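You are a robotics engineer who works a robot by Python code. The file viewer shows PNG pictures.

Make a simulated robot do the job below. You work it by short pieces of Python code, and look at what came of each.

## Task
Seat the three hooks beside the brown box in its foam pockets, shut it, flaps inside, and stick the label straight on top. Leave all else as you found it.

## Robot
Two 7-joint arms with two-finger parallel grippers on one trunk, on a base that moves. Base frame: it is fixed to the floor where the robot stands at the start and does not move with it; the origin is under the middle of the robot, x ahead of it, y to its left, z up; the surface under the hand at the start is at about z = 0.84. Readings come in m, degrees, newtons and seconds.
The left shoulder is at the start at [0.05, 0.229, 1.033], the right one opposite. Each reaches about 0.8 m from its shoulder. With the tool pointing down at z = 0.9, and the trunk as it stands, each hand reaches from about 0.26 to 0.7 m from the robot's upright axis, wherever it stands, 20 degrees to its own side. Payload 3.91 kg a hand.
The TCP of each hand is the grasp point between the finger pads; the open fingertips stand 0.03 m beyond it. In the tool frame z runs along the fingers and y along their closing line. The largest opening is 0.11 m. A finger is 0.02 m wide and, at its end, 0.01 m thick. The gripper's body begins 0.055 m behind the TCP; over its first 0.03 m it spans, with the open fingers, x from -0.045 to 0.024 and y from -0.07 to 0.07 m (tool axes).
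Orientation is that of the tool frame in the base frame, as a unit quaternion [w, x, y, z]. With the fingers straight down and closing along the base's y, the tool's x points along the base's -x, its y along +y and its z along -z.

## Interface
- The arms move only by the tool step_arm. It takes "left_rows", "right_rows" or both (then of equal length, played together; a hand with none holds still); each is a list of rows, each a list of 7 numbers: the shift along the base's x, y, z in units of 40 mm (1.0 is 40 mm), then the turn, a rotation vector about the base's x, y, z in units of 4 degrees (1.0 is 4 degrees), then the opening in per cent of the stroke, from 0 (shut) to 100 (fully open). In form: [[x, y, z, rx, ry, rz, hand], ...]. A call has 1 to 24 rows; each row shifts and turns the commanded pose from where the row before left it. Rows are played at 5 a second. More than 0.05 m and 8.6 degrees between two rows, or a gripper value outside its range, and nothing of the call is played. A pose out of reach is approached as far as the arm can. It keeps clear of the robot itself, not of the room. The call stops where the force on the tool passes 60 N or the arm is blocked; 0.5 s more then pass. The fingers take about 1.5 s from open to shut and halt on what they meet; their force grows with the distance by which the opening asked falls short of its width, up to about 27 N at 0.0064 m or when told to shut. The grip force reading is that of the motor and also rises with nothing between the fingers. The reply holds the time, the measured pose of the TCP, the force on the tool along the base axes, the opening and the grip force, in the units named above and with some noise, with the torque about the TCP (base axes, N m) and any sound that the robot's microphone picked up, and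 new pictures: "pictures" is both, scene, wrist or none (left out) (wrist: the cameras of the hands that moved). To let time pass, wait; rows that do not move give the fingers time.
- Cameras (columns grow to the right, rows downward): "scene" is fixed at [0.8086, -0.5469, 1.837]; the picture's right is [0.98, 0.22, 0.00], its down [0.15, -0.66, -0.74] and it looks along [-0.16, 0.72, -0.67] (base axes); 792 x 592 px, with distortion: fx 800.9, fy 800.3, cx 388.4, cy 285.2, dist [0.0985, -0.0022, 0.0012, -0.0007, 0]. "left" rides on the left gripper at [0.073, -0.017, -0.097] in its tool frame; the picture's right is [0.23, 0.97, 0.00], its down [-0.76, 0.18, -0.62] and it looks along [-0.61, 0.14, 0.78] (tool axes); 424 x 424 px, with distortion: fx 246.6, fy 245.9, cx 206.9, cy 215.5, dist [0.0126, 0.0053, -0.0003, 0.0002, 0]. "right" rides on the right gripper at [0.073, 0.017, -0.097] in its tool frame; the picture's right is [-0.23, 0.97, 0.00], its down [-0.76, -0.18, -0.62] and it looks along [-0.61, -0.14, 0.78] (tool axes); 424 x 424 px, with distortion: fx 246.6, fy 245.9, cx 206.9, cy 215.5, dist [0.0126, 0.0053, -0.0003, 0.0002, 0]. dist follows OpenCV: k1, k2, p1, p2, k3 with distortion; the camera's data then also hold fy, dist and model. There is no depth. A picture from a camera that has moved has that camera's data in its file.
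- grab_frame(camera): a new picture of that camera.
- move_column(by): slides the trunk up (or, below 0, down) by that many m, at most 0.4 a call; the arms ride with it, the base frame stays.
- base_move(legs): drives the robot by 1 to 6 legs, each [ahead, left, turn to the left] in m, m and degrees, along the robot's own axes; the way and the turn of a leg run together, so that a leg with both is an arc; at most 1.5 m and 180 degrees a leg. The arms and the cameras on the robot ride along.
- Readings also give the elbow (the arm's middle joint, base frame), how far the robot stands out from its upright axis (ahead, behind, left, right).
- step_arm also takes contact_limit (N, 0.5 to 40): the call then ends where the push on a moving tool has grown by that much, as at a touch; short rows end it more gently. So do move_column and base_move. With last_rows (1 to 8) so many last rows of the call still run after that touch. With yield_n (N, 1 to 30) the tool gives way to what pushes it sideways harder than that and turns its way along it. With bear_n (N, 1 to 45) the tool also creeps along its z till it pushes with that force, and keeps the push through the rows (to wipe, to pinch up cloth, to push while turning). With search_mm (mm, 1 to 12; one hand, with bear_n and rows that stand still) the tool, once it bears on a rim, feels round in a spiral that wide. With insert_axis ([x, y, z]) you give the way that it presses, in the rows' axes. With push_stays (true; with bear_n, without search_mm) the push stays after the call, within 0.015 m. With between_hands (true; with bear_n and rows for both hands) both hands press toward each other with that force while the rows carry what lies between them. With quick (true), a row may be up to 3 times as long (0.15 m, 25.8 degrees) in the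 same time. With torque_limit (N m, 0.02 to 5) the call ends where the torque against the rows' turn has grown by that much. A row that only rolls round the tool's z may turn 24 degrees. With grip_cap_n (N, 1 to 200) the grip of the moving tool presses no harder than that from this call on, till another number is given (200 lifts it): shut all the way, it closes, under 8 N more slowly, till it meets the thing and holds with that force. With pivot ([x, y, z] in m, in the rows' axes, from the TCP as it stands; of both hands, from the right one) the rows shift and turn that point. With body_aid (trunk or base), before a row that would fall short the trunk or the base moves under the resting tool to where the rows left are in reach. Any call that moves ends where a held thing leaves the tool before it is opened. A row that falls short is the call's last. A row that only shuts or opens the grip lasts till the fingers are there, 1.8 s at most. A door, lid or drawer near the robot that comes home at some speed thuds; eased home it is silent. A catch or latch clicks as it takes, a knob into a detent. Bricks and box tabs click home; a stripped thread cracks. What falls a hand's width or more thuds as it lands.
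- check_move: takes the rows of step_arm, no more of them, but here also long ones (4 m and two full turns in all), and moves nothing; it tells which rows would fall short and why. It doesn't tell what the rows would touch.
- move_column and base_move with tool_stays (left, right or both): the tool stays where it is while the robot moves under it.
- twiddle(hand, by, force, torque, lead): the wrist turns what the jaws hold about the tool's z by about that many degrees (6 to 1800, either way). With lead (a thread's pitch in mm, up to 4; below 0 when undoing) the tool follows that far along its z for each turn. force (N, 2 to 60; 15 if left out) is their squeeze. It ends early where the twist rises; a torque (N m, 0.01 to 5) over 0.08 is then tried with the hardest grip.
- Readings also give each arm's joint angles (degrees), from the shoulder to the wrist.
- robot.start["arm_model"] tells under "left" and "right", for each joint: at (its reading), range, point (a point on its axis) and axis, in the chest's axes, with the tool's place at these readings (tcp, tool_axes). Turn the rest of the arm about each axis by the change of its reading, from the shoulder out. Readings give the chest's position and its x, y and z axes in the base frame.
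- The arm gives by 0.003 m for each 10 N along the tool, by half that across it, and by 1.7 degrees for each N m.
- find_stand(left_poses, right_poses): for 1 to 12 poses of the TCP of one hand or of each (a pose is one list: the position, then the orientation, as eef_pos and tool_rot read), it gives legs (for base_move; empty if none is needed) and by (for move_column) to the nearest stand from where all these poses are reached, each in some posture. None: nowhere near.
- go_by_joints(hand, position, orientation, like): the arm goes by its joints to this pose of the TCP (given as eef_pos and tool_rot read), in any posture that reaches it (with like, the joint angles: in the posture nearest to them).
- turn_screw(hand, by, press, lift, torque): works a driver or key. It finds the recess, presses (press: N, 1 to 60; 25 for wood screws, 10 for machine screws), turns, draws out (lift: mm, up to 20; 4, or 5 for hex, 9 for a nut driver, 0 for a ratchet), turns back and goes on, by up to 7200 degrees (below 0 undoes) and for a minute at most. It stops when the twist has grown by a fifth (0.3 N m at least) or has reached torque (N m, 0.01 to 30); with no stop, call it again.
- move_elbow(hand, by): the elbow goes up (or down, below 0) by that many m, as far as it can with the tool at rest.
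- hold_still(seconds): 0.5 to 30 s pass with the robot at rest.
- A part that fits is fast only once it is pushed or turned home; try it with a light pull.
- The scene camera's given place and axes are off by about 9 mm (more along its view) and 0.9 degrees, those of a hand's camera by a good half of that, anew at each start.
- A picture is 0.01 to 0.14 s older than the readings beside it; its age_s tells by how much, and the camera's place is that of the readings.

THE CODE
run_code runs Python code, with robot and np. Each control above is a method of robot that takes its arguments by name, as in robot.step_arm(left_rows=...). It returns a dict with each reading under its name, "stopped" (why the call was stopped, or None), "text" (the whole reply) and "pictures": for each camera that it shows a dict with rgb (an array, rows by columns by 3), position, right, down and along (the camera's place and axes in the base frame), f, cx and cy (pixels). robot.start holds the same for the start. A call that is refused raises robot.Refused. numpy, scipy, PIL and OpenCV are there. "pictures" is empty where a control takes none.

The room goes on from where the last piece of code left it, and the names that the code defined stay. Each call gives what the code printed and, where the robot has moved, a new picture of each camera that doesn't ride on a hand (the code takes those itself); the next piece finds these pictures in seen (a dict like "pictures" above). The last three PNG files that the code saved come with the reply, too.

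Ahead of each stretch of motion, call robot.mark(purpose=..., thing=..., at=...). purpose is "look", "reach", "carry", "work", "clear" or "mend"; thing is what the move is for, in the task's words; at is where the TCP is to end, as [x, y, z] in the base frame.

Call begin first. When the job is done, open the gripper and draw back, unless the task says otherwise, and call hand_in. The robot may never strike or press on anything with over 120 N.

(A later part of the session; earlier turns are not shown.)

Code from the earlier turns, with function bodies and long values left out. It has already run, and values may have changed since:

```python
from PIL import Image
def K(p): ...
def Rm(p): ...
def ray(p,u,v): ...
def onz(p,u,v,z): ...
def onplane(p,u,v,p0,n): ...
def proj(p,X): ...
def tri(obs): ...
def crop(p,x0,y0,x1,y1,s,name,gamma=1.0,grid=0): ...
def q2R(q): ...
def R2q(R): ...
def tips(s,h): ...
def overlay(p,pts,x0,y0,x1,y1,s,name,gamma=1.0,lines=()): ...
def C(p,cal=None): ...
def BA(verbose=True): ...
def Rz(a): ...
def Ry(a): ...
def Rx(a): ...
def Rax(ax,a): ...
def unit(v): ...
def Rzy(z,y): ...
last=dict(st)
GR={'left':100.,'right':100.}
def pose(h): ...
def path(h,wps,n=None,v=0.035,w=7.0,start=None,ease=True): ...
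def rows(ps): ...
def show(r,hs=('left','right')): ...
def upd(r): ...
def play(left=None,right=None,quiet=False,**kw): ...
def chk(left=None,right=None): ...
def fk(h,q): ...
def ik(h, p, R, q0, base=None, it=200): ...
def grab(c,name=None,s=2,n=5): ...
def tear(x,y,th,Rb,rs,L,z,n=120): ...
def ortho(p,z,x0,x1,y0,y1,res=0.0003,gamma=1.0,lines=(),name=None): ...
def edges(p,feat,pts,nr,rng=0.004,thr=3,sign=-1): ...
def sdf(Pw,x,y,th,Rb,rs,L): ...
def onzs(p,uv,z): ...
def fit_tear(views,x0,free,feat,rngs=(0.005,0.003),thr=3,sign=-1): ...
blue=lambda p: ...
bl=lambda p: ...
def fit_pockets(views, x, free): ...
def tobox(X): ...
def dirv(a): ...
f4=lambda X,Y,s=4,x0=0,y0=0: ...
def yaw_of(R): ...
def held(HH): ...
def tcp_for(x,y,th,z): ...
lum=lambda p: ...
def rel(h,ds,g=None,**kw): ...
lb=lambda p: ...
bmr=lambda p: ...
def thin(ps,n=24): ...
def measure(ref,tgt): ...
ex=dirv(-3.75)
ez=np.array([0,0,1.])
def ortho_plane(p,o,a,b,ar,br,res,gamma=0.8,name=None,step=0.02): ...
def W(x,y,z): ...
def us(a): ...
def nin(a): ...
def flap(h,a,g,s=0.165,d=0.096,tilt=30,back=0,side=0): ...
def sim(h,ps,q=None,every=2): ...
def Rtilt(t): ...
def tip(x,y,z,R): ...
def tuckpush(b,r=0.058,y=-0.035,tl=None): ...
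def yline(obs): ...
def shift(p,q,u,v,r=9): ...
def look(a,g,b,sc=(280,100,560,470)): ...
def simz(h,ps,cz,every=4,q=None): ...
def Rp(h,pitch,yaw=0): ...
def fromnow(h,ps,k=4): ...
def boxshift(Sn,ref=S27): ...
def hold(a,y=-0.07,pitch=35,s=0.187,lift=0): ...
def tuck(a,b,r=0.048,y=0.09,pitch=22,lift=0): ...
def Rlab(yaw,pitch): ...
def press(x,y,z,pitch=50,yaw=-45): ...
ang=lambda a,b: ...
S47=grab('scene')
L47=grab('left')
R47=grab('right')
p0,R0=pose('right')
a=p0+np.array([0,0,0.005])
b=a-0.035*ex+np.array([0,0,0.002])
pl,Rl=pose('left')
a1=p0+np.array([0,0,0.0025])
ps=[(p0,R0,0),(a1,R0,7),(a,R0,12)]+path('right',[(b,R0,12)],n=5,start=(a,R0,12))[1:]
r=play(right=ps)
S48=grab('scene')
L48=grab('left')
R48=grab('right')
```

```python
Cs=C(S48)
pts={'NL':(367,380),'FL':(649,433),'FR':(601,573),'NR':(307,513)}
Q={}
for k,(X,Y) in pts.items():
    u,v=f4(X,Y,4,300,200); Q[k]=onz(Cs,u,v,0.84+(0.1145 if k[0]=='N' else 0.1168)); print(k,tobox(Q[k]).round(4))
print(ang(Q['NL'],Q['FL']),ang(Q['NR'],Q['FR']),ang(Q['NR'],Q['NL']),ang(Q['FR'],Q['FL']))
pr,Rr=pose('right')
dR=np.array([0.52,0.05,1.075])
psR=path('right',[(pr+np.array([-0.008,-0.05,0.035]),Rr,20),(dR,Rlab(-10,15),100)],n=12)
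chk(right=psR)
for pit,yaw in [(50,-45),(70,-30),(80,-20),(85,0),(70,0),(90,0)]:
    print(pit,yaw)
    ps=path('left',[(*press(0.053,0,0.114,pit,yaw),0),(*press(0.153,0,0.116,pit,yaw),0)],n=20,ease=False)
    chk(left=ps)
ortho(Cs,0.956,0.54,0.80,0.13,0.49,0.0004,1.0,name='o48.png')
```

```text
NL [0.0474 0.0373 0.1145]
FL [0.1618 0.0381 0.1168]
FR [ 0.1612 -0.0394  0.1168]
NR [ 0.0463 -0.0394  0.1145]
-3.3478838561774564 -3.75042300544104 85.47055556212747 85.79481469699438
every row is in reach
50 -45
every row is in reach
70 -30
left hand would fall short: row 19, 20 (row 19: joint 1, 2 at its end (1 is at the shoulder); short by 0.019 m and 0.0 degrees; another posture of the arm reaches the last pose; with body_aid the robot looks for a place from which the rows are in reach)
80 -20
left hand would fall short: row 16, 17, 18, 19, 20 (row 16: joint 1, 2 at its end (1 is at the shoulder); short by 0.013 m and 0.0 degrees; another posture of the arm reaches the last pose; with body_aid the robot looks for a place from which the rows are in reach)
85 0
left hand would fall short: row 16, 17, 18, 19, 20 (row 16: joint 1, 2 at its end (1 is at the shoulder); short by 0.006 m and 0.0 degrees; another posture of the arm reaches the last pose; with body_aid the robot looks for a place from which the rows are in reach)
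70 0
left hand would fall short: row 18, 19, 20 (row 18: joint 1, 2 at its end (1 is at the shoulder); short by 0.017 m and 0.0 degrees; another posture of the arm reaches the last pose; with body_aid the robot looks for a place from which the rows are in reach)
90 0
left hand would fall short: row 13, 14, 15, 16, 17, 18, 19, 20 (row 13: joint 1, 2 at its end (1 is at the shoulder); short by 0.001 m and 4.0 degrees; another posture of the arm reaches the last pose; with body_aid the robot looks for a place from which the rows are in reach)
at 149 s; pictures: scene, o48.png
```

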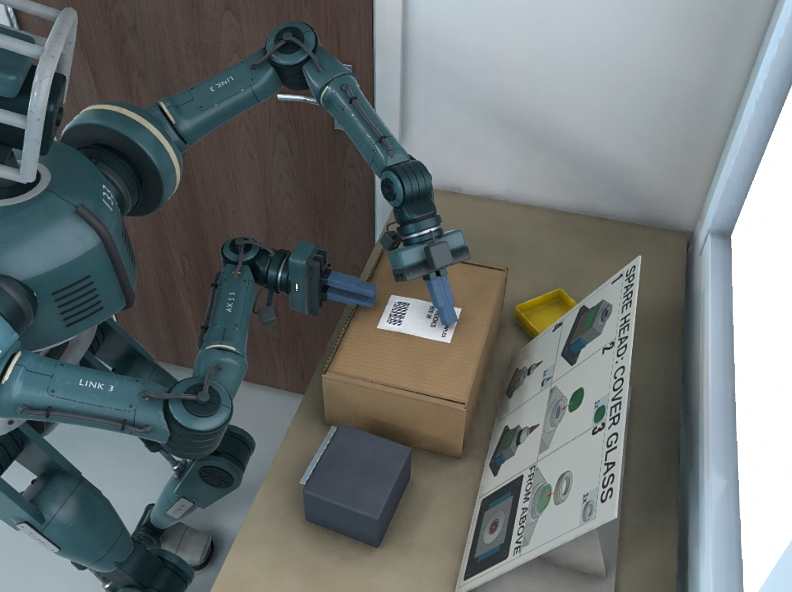

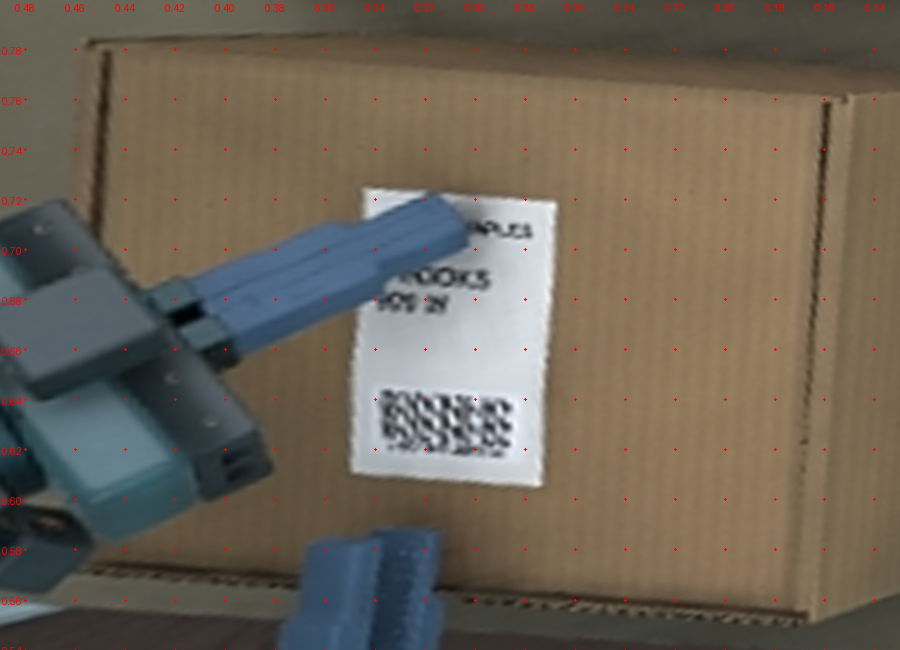

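```python
robot.mark(purpose='clear',thing='label',at=dR.tolist())
r=play(right=psR); show(r,['left'])
robot.mark(purpose='work',thing='label',at=press(0.056,0,0.1145)[0].tolist())
st_=(-0.007*ex-0.00016*ez)
try:
    r=rel('left',[(0,0,0),(0,0,0)]+[tuple(st_)]*3,bear_n=7,insert_axis=[0,0,-1],push_stays=True)
    print(r['text'][-500:])
except robot.Refused as e:
    print('refused',e)
S49=grab('scene'); L49=grab('left')
crop(S49,300,200,540,420,4,'s49.png',1.0,False)
crop(L49,0,0,424,424,2,'l49.png',1.0,False)
```

```text
t 151.8 stopped: None
right pos [0.5201, 0.0505, 1.0745] q [0.391, -0.512, 0.606, -0.467] F [0.5, -0.1, 0.0] T [0.04, 0.02, -0.02] w 0.11 0.1 
   j [45.7, 16.7, -45.6, 142.8, -15.9, -115.0, -47.2] elb [0.3562, -0.1202, 0.9043]
right joints allow a turn about the tool's z of : [90.0, -120.0]
t 151.8 stopped: None
left pos [0.6999, 0.3154, 0.9861] q [0.315, 0.387, 0.855, -0.142] F [-0.7, 0.5, 3.8] T [-0.05, 0.0, 0.03] w 0.0 21.3 
   j [-60.6, 141.2, 51.6, 90.7, 119.6, -32.1, -9.0] elb [0.3948, 0.5939, 1.2155]
right joints allow a turn about the tool's z of : [90.0, -120.0]
t 153.3 stopped: None
left pos [0.6809, 0.3173, 0.9865] q [0.316, 0.385, 0.856, -0.14] F [3.1, 0.5, 5.3] T [-0.02, -0.12, 0.06] w 0.0 20.7 
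   j [-57.4, 139.6, 48.8, 96.2, 116.7, -30.0, -4.8] elb [0.3885, 0.6025, 1.2234]
left_still pressing with : 7
left joints allow a turn about the tool's z of : [170.0, -190.0]
 [0.0, 0.02, 0.02]
right_gripper_width: 0.11
right_finger_force: 0.0
right_joint angles: [45.8, 16.7, -45.7, 142.7, -16.0, -115.0, -47.1]
right_elbow: [0.3595, -0.1212, 0.9011]
left joints allow a turn about the tool's z of: [170.0, -190.0]
trunk travel left (down, up): [-0.321, 0.182]
robot x, y, heading: [0.0997, 0.1949, -3.5]
stands out: [0.6, 0.295, 0.493, 0.377]
chest position: [0.1008, 0.1992, 1.102]
chest axes: [[0.9984, -0.0557, 0.0003], [0.0557, 0.9984, 0.0001], [-0.0003, -0.0001, 1.0]]
at 153 s; pictures: scene, s49.png, l49.png
```

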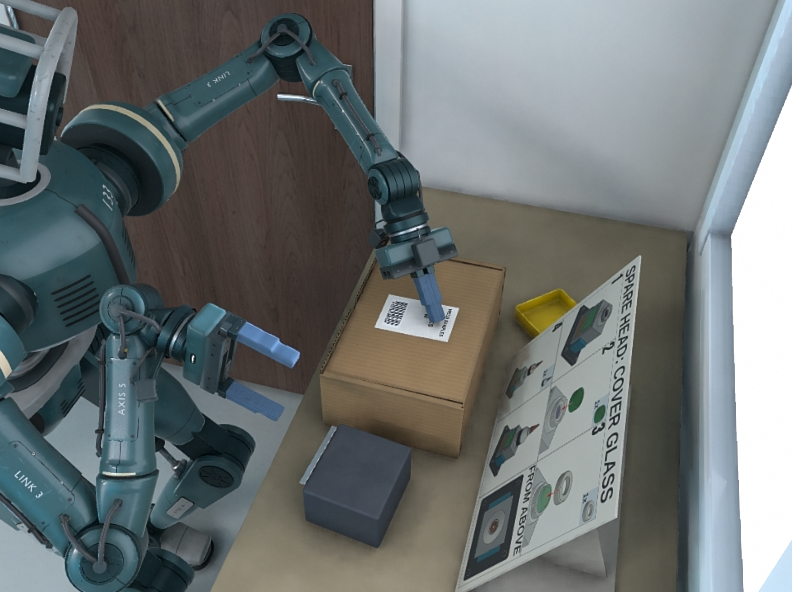

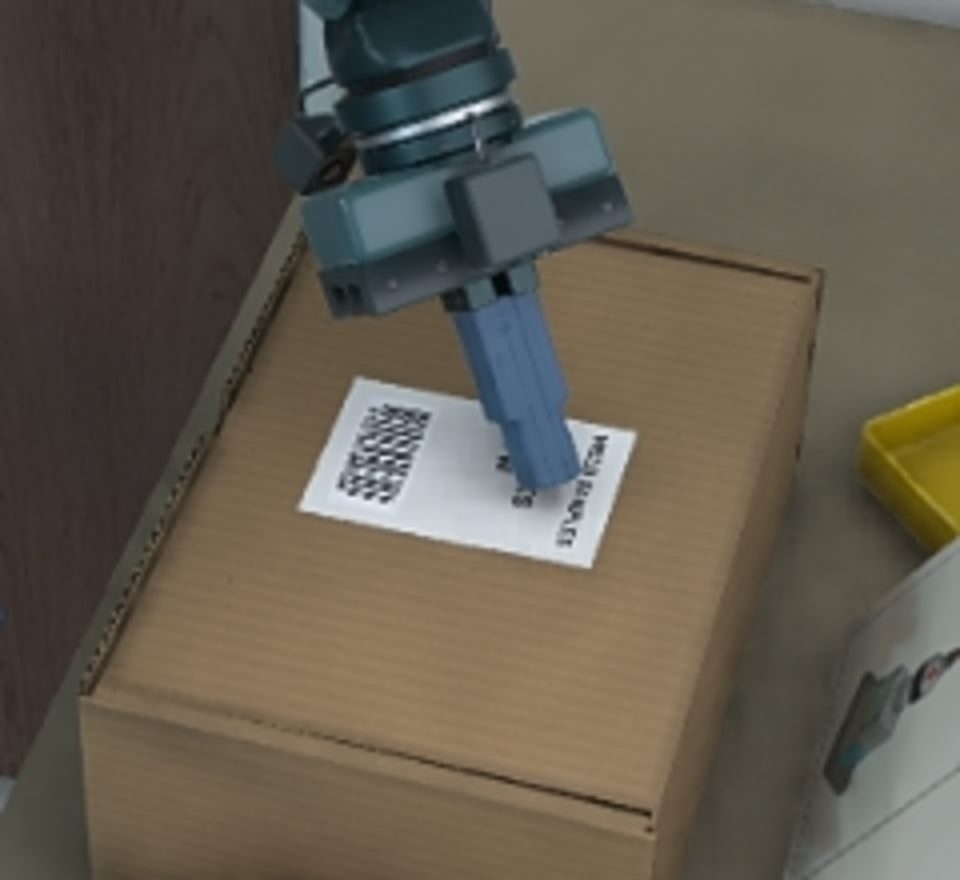

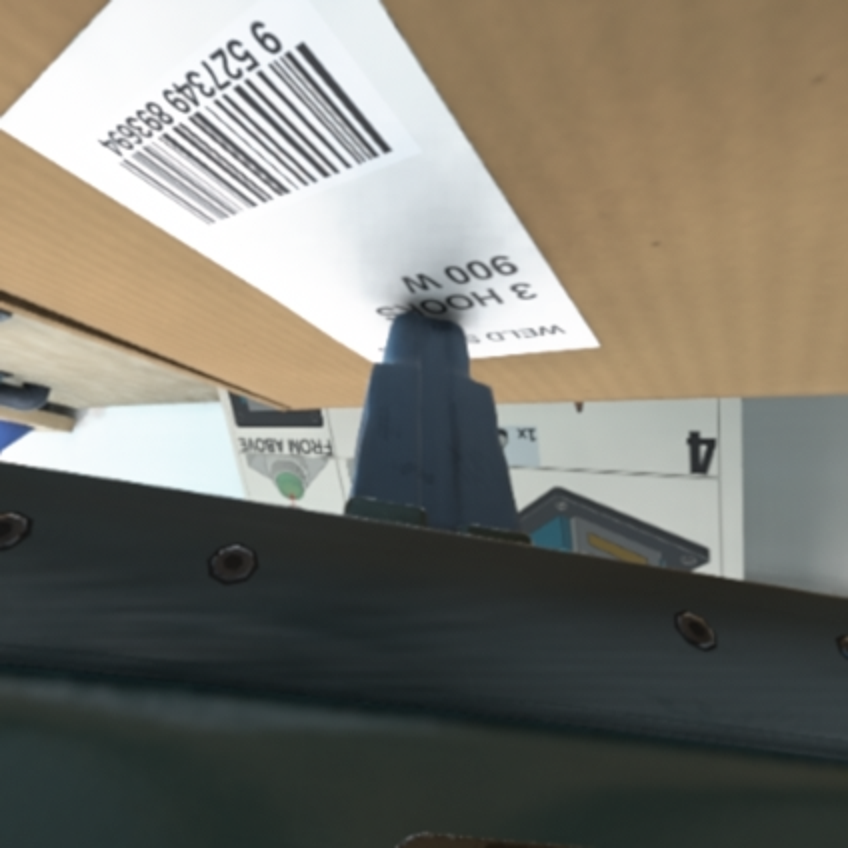

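```python
Cs=C(S49)
pts={'NL':(358,377),'FL':(638,431),'FR':(591,569),'NR':(298,509)}
Q2={}
for k,(X,Y) in pts.items():
    u,v=f4(X,Y,4,300,200); Q2[k]=onz(Cs,u,v,0.84+(0.1145 if k[0]=='N' else 0.1168)); print(k,tobox(Q2[k]).round(4),(Q2[k]-Q[k]).round(4))
for (a_,b_) in [((832,272),(822,270)),((662,832),(652,829)),((88,698),(79,695))]:
    print((onz(Cs,*f4(*b_,4,300,200),0.9575)-onz(Cs,*f4(*a_,4,300,200),0.9575)).round(4))
crop(L47,0,0,320,200,4,'l47z.png',1.0,False)
crop(S47,370,275,470,355,10,'s47z.png',1.0,False)
crop(R47,160,60,250,200,7,'r47z.png',0.6,False)
p,R=pose('left'); print(tobox(p+0.01*R[:,0]+0.03*R[:,2]), R[:,1])
```

```text
NL [0.0435 0.0379 0.1145] [-0.0039  0.0009 -0.    ]
FL [0.1574 0.038  0.1168] [-0.0043  0.0001 -0.    ]
FR [ 0.1571 -0.0385  0.1168] [-0.004   0.0012  0.    ]
NR [ 0.0424 -0.0384  0.1145] [-0.0038  0.0013  0.    ]
[-0.0041  0.0003  0.    ]
[-0.0035  0.0005  0.    ]
[-0.0035  0.0006 -0.    ]
[0.1274 0.0001 0.1172] [0.7473 0.6645 0.0036]
at 153 s; pictures: l47z.png, s47z.png, r47z.png
```

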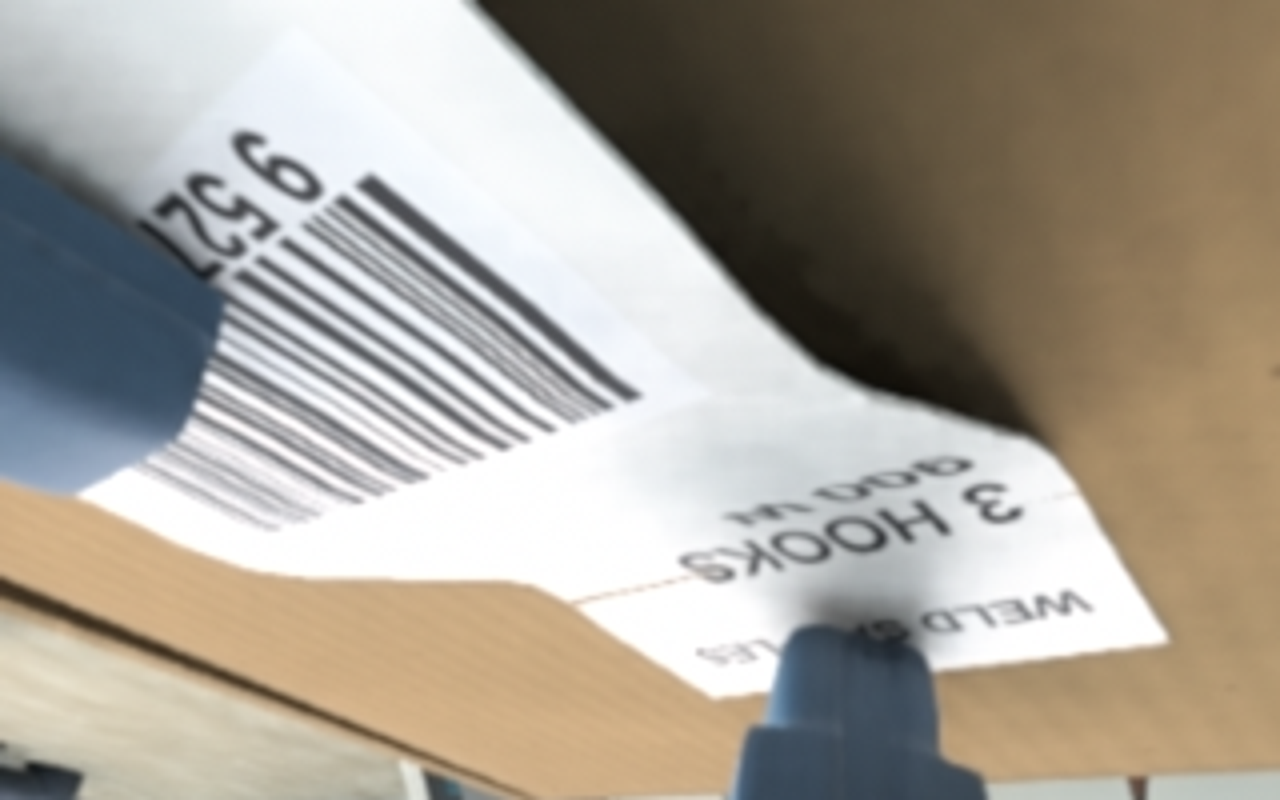

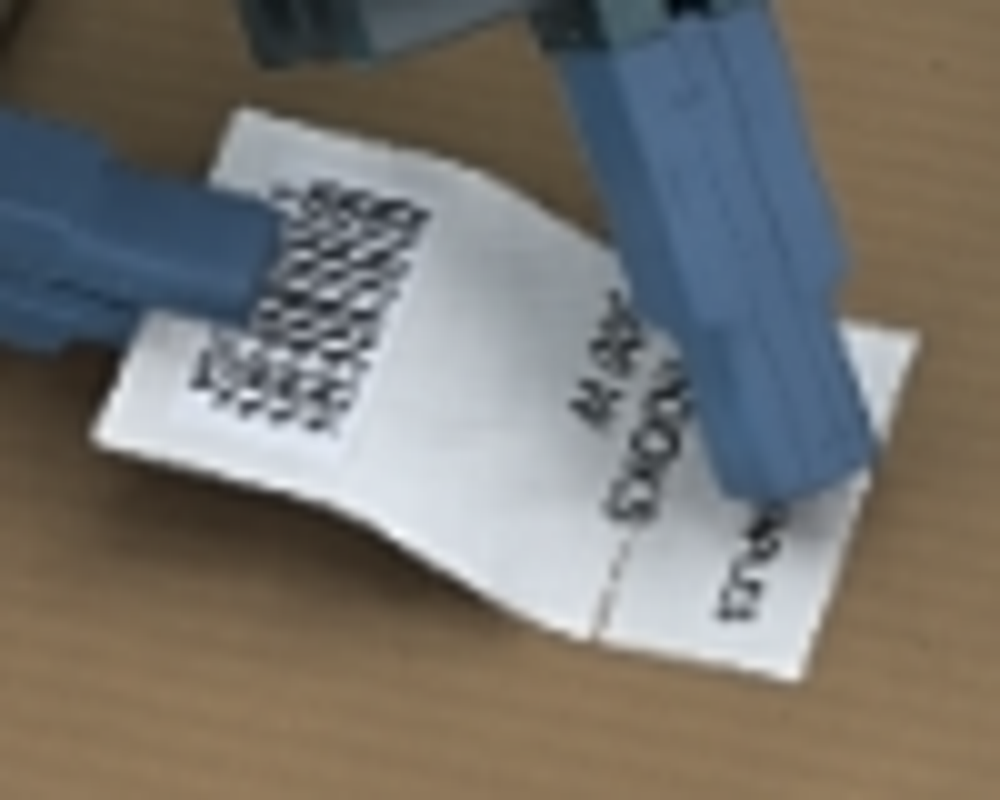

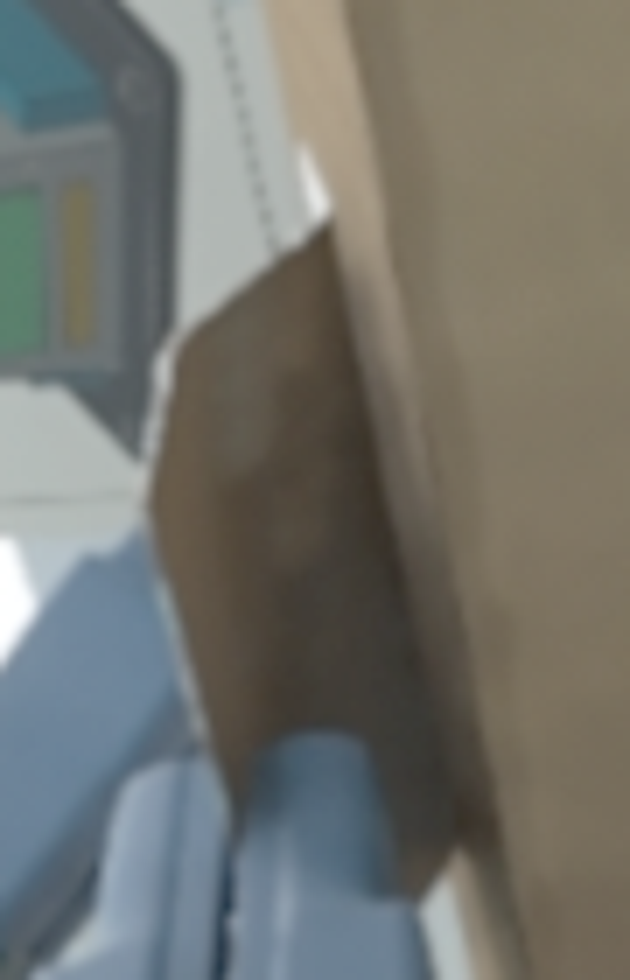

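```python
def dab(x,y,zs):
    tgt,_=press(x,y,zs)
    robot.mark(purpose='work',thing='label',at=tgt.tolist())
    p,R=pose('left'); d=tgt-p; d[2]=0
    rel('left',[(0,0,0.005),tuple(0.3*d+[0,0,0.003]),tuple(0.5*d),tuple(0.2*d+[0,0,-0.003]),(0,0,-0.002)])
    p,R=pose('left'); print('over',tobox(p+0.01*R[:,0]+0.03*R[:,2]))
    r=rel('left',[(0,0,0)]*6,bear_n=9,insert_axis=[0,0,-1])
    p,R=pose('left'); print('pressed',tobox(p+0.01*R[:,0]+0.03*R[:,2])); print(r['text'][-260:])
    return r
r=dab(0.100,0,0.1165)
if not r['stopped']:
    r=dab(0.061,0,0.1155)
S50=grab('scene'); L50=grab('left')
crop(S50,300,200,540,420,4,'s50.png',1.0,False)
crop(L50,0,0,424,424,2,'l50.png',1.0,False)
```

```text
t 154.5 stopped: None
left pos [0.6526, 0.3193, 0.9847] q [0.313, 0.385, 0.856, -0.143] F [1.3, 0.8, 2.1] T [0.0, -0.04, 0.02] w 0.0 20.7 
   j [-53.0, 137.6, 45.2, 103.4, 113.1, -28.0, 0.7] elb [0.3734, 0.6133, 1.2351]
left joints allow a turn about the tool's z of : [180.0, -190.0]
over [0.0988 0.0001 0.1153]
t 155.9 stopped: None
left pos [0.6524, 0.3193, 0.9845] q [0.316, 0.385, 0.856, -0.143] F [-1.2, 2.2, 9.7] T [-0.03, -0.07, 0.02] w 0.0 21.0 
   j [-53.1, 137.6, 45.1, 103.4, 112.8, -27.6, 0.8] elb [0.3745, 0.6112, 1.2349]
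left_mean force : [-1.0, 1.43, 8.08]
right_mean force : [-0.02, -0.03, -0.2]
left joints allow a turn about the tool's z of : [180.0, -190.0]
pressed [0.0988 0.0001 0.1152]
-190.0]
trunk travel left (down, up): [-0.322, 0.181]
robot x, y, heading: [0.0997, 0.1949, -3.5]
stands out: [0.572, 0.295, 0.502, 0.377]
chest position: [0.1, 0.199, 1.1016]
chest axes: [[0.9984, -0.0557, 0.001], [0.0557, 0.9984, 0.0001], [-0.001, 0.0, 1.0]]
t 157.2 stopped: None
left pos [0.6151, 0.3212, 0.9839] q [0.311, 0.386, 0.857, -0.143] F [-0.8, 3.1, 2.9] T [0.02, -0.03, 0.0] w 0.0 21.5 
   j [-46.9, 135.7, 40.0, 112.4, 107.1, -25.4, 8.9] elb [0.3549, 0.6211, 1.2496]
left joints allow a turn about the tool's z of : [180.0, -180.0]
over [ 0.0611 -0.0004  0.1145]
t 158.6 stopped: None
left pos [0.6148, 0.3213, 0.9836] q [0.316, 0.386, 0.855, -0.143] F [-0.9, 2.6, 9.9] T [0.0, -0.11, 0.01] w 0.0 21.9 
   j [-46.8, 135.7, 39.7, 112.6, 106.4, -24.6, 9.3] elb [0.3537, 0.6218, 1.2481]
left_mean force : [-0.47, 1.55, 7.33]
right_mean force : [-0.06, 0.03, -0.25]
left joints allow a turn about the tool's z of : [180.0, -180.0]
pressed [ 0.0611 -0.0004  0.1143]
]
trunk travel left (down, up): [-0.322, 0.181]
robot x, y, heading: [0.0997, 0.1949, -3.5]
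stands out: [0.534, 0.295, 0.511, 0.377]
chest position: [0.0999, 0.1991, 1.1017]
chest axes: [[0.9985, -0.0556, 0.0011], [0.0556, 0.9985, 0.0], [-0.0011, 0.0001, 1.0]]
at 159 s; pictures: scene, s50.png, l50.png
```

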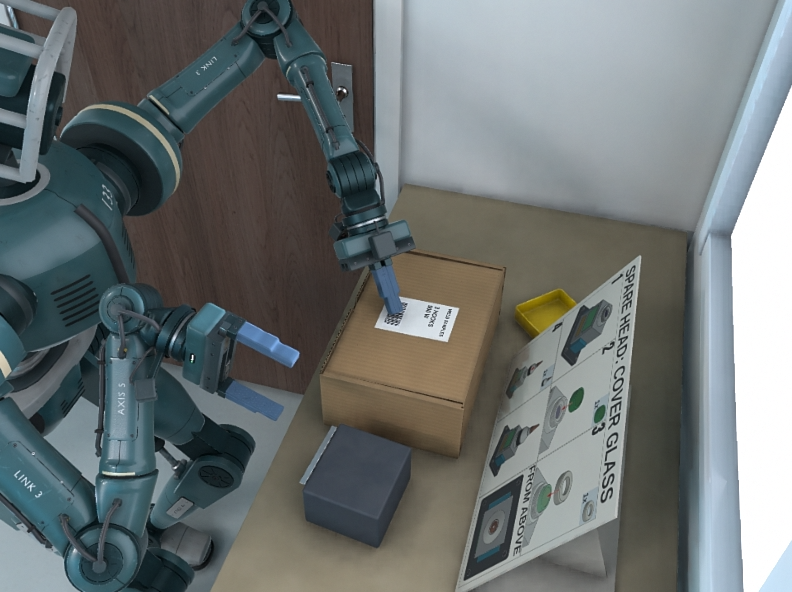

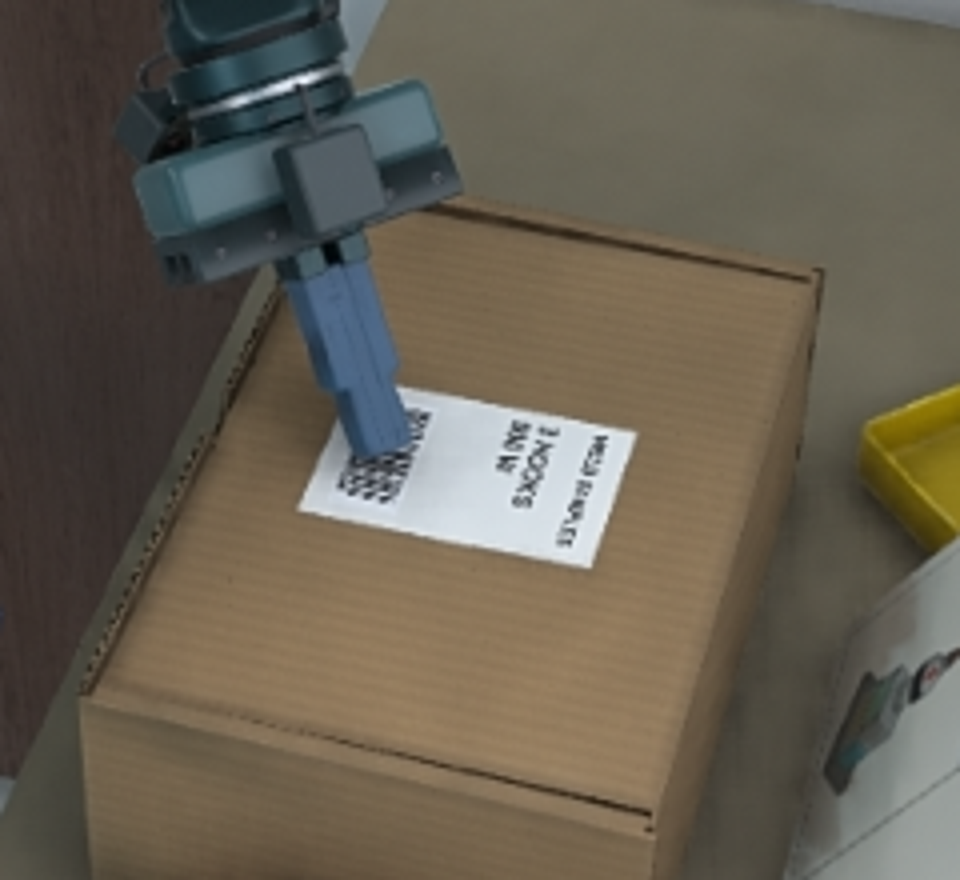

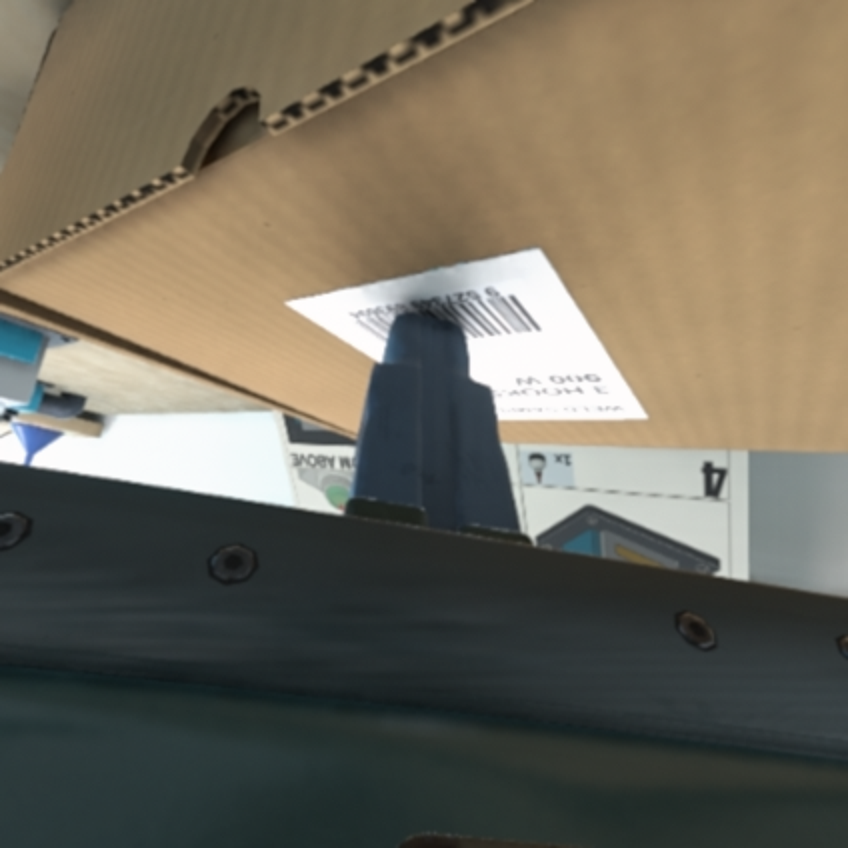

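```python
Cs=C(S50)
print('table far-left corners',onz(Cs,404,185,0.84),onz(Cs,688,232,0.84),'door foot',onz(Cs,270,387,0.0),onz(Cs,300,393,0.0))
pl,Rl=pose('left')
for d,pit in [((-0.07,0.0,0.13),50),((-0.09,0.0,0.14),50),((-0.09,-0.01,0.15),45)]:
    dL=pl+np.array(d)
    psL=path('left',[(pl+np.array([-0.003,0,0.03]),Rl,10),(dL,Rp('left',pit,-45),100)],n=9)
    chk(left=psL); sim('left',psL,every=4)
```

```text
table far-left corners [0.5379 0.7967 0.84  ] [1.1054 0.767  0.84  ] door foot [0.1339 0.8575 0.    ] [0.2265 0.8554 0.    ]
every row is in reach
0 [0.053 0.008 0.144] [-46. 135.  39. 113. 106. -25.  10.] 0.0 [0.353 0.623 1.248]
4 [0.04  0.007 0.205] [-40. 133.  44. 114. 113. -34.   6.] 0.0001 [0.329 0.634 1.261]
8 [-0.011  0.004  0.269] [-28. 129.  47. 119. 119. -44.  10.] 0.0 [0.287 0.651 1.276]
9 [-0.017  0.003  0.274] [-27. 128.  47. 120. 119. -45.  10.] 0.0 [0.283 0.652 1.277]
every row is in reach
0 [0.053 0.008 0.144] [-46. 135.  39. 113. 106. -25.  10.] 0.0 [0.353 0.623 1.248]
4 [0.037 0.007 0.211] [-39. 132.  44. 114. 114. -35.   7.] 0.0001 [0.325 0.635 1.263]
8 [-0.03   0.003  0.279] [-25. 127.  48. 122. 119. -46.  11.] 0.0 [0.275 0.656 1.277]
9 [-0.037  0.002  0.284] [-24. 127.  48. 123. 120. -47.  12.] 0.0 [0.27  0.658 1.277]
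every row is in reach
0 [0.053 0.008 0.144] [-46. 135.  39. 113. 106. -25.  10.] 0.0 [0.353 0.623 1.248]
4 [0.036 0.006 0.215] [-38. 132.  44. 115. 113. -34.   7.] 0.0001 [0.323 0.638 1.262]
8 [-0.029 -0.006  0.289] [-24. 127.  48. 124. 117. -41.  14.] 0.0 [0.271 0.659 1.276]
9 [-0.036 -0.008  0.294] [-23. 126.  48. 125. 117. -42.  15.] 0.0 [0.266 0.66  1.276]
at 159 s; pictures: scene
```

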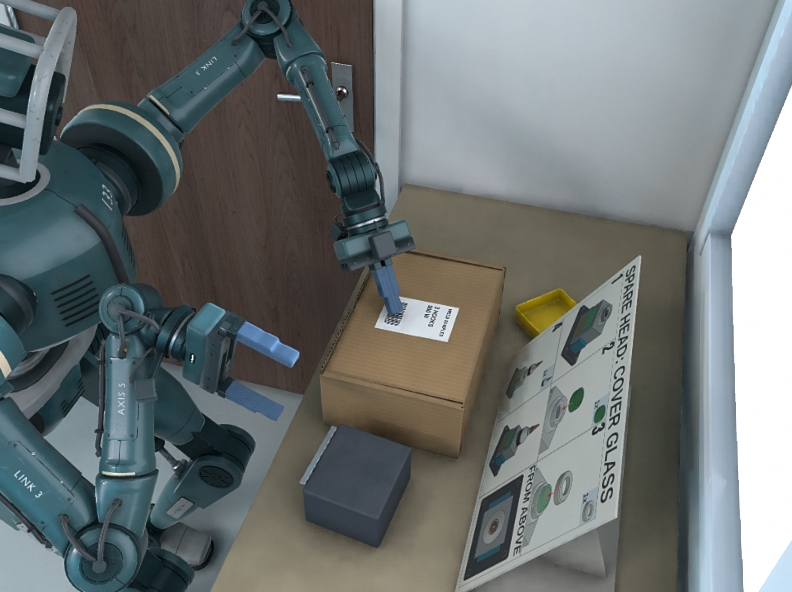

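```python
dL=pl+np.array([-0.09,0.0,0.14])
psL=path('left',[(pl+np.array([-0.003,0,0.03]),Rl,0),(dL,Rl,100)],n=10)
robot.mark(purpose='clear',thing='label',at=dL.tolist())
r=play(left=psL); show(r,['right'])
r=upd(robot.hold_still(seconds=2.0)); show(r)
S51=grab('scene'); L51=grab('left'); R51=grab('right')
crop(S51,300,230,540,470,4,'s51.png',1.0,False)
im=np.concatenate([L51['rgb'],R51['rgb']],1); crop(im,0,0,848,424,2,'w51.png')
im=np.concatenate([robot.start['pictures']['scene']['rgb'],S51['rgb']],1); Image.fromarray(im).save('cmp51.png')
```

```text
t 161.2 stopped: None
left pos [0.5247, 0.3234, 1.1195] q [0.313, 0.387, 0.855, -0.143] F [-0.3, 0.2, -0.1] T [-0.03, -0.02, 0.02] w 0.1097 0.1 
   j [-24.2, 126.8, 47.6, 123.4, 119.1, -45.8, 12.4] elb [0.2692, 0.6573, 1.2758]
left joints allow a turn about the tool's z of : [190.0, -190.0]
t 161.2 stopped: None
right pos [0.5203, 0.0484, 1.0744] q [0.391, -0.511, 0.607, -0.467] F [0.0, 0.6, -0.6] T [0.02, 0.0, -0.01] w 0.11 0.1 
   j [45.8, 16.7, -45.7, 142.7, -16.0, -115.1, -47.1] elb [0.3595, -0.1212, 0.9011]
left joints allow a turn about the tool's z of : [190.0, -190.0]
t 163.2 stopped: None
left pos [0.5249, 0.3235, 1.1194] q [0.313, 0.387, 0.856, -0.142] F [0.0, 0.4, 0.7] T [-0.01, 0.04, 0.02] w 0.1097 0.1 
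   j [-24.2, 126.8, 47.6, 123.4, 119.1, -45.8, 12.4] elb [0.2692, 0.6573, 1.2758]
right pos [0.5203, 0.0484, 1.0744] q [0.391, -0.511, 0.607, -0.467] F [0.0, -0.1, 0.9] T [0.01, 0.01, 0.03] w 0.11 0.0 
   j [45.8, 16.6, -45.7, 142.7, -16.0, -115.0, -47.1] elb [0.3595, -0.1212, 0.9011]
left_mean force : [-0.02, 0.01, 0.04]
right_mean force : [0.26, 0.15, 0.12]
at 163 s; pictures: scene, s51.png, w51.png, cmp51.png
```

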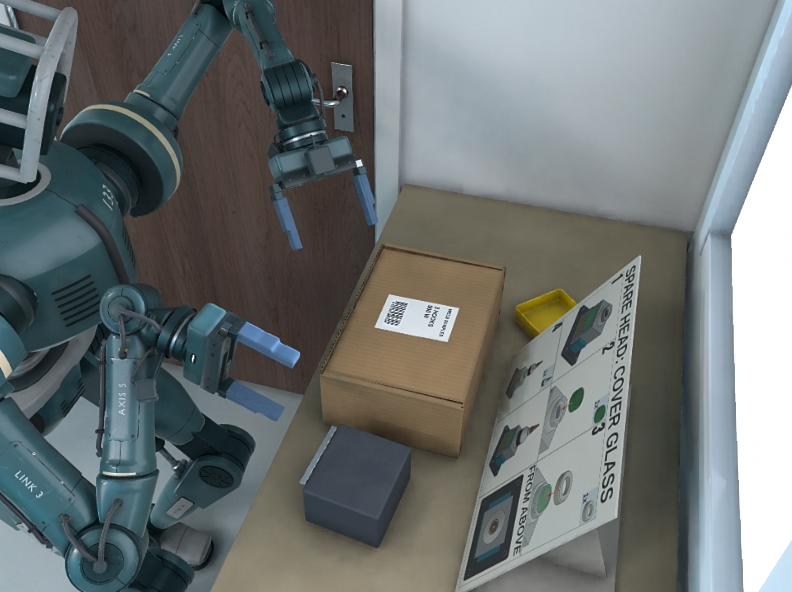

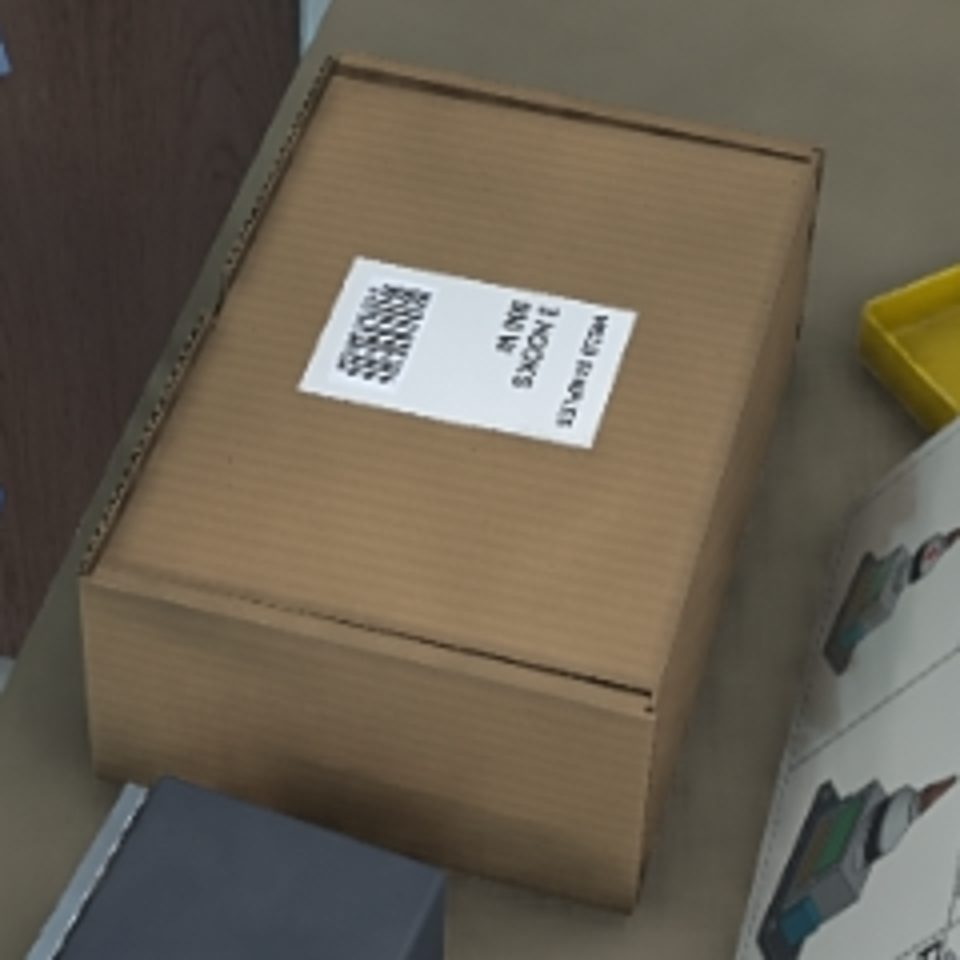

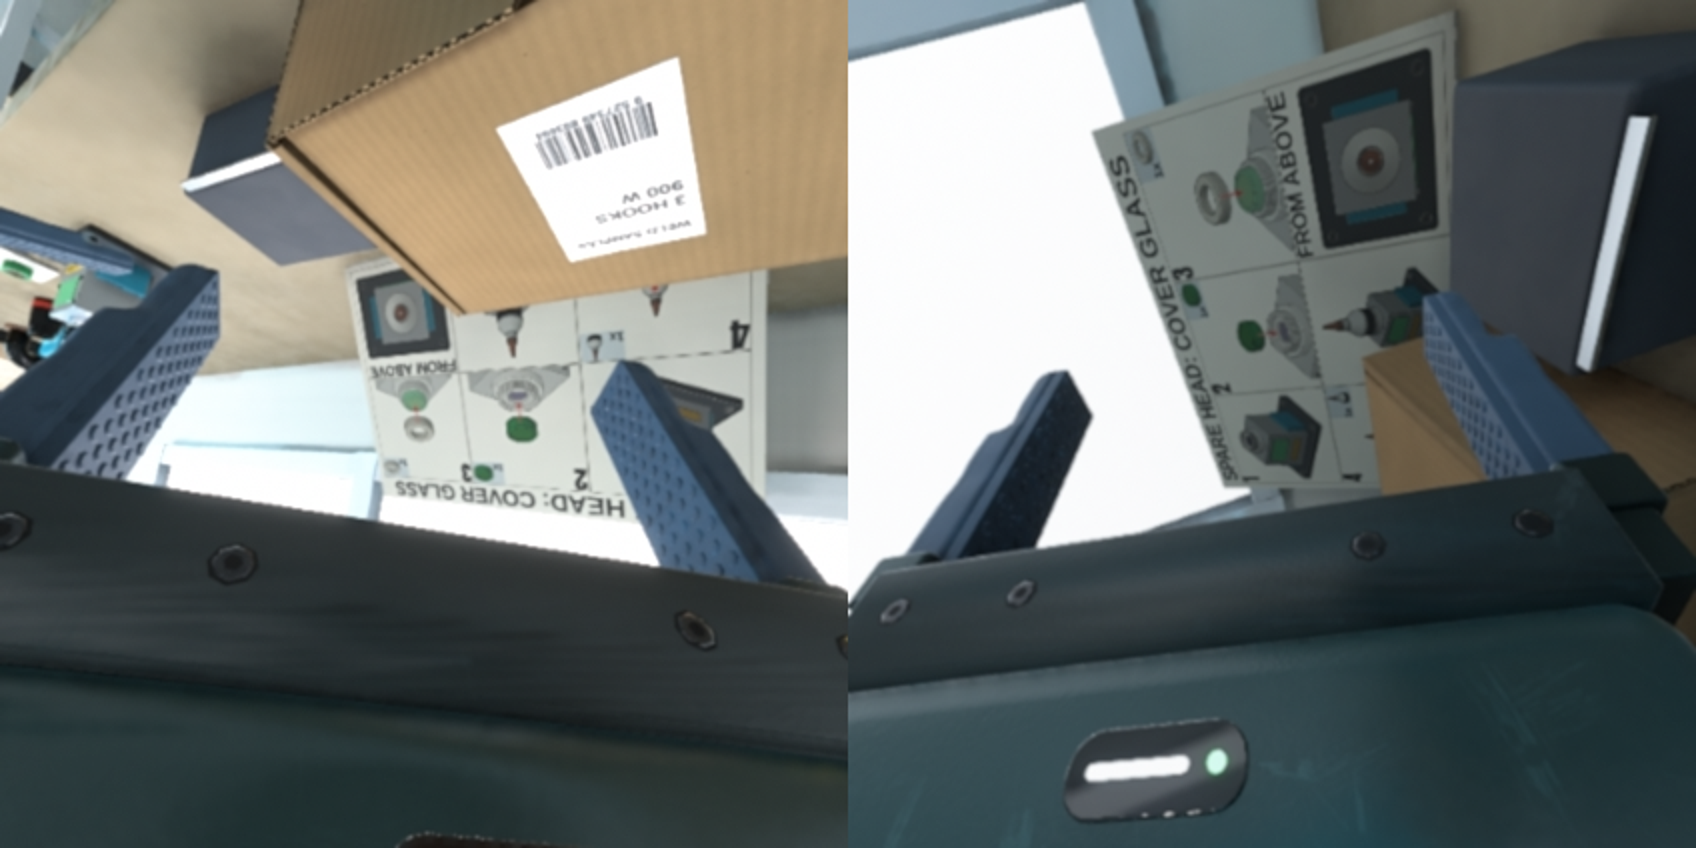

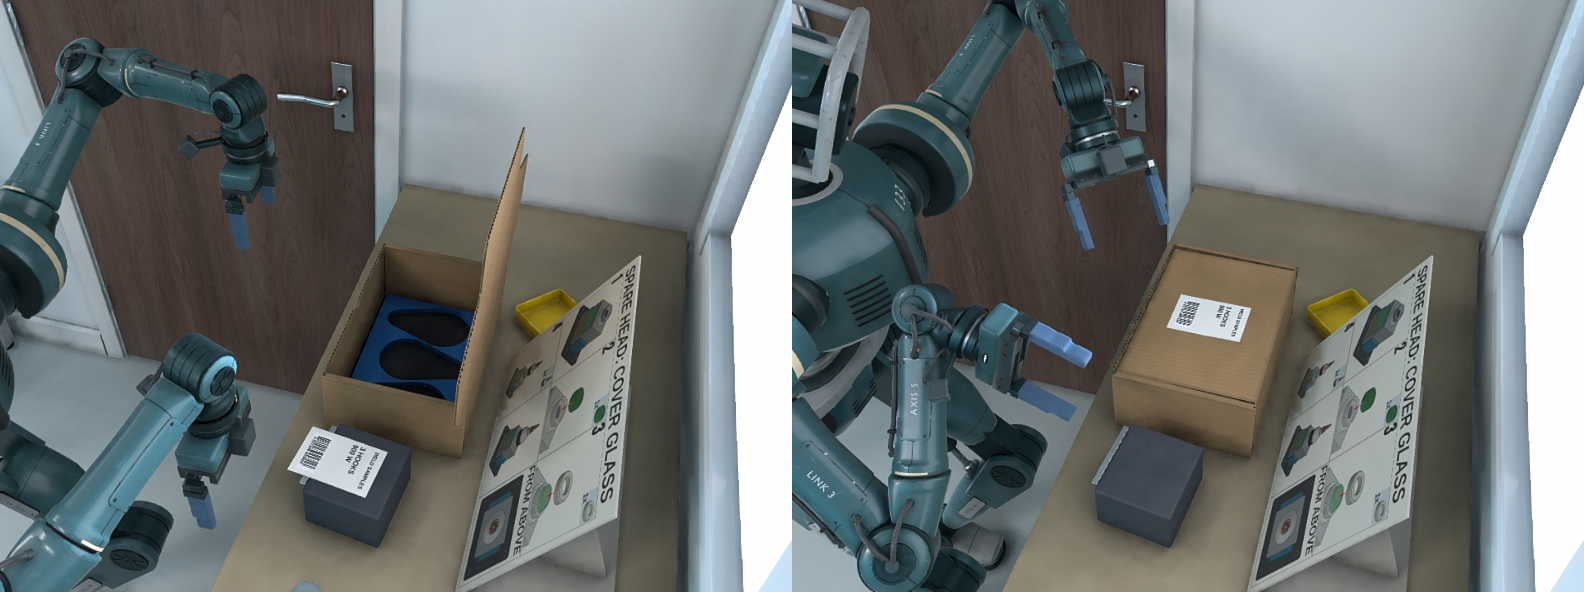

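```python
Cs=C(S51)
L_={k:onz(Cs,*f4(*v,4,300,230),0.84+(0.1145 if k[0]=='N' else 0.1168)) for k,v in {'NL':(358,257),'FL':(638,311),'FR':(591,449),'NR':(298,389)}.items()}
B_={k:onz(Cs,*f4(*v,4,300,230),0.9575) for k,v in {'NL':(332,52),'FL':(824,148),'FR':(653,712),'NR':(79,575)}.items()}
for D in (L_,B_):
    print(np.round([ang(D['NL'],D['FL']),ang(D['NR'],D['FR']),ang(D['NR'],D['NL'])-90,ang(D['FR'],D['FL'])-90],2),tobox(np.mean(list(D.values()),0)).round(4))
ortho(Cs,0.956,0.53,0.80,0.13,0.49,0.0004,1.0,name='o51.png')
```

```text
[-3.74 -3.82 -4.53 -3.98] [ 0.1001 -0.0003  0.1156]
[-3.84 -4.   -4.08 -4.24] [0.1023 0.0001 0.1175]
at 163 s; pictures: o51.png
```

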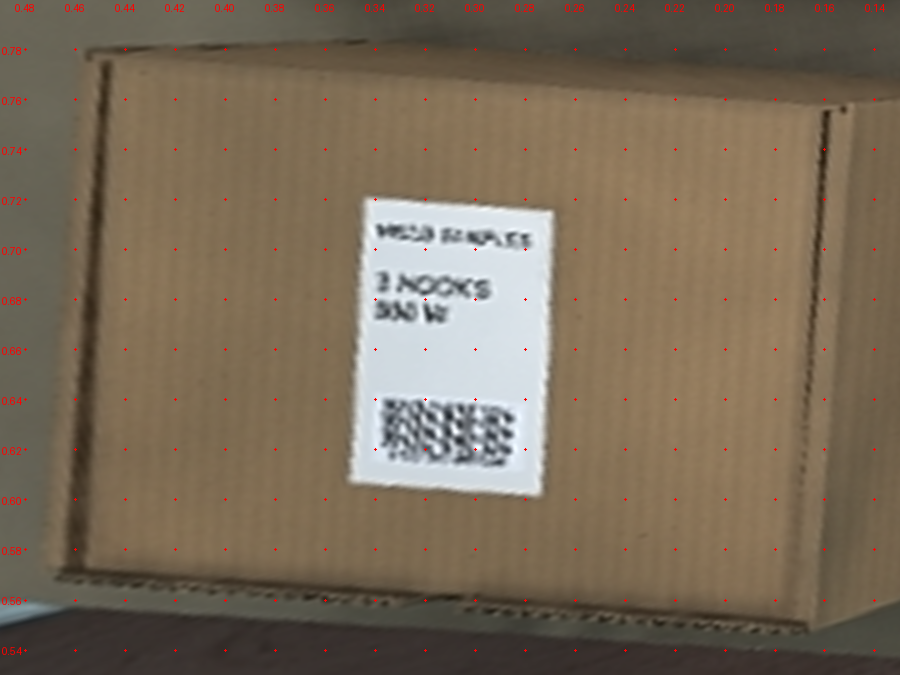

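Request:
hand_in()

```text
Handed in.
```

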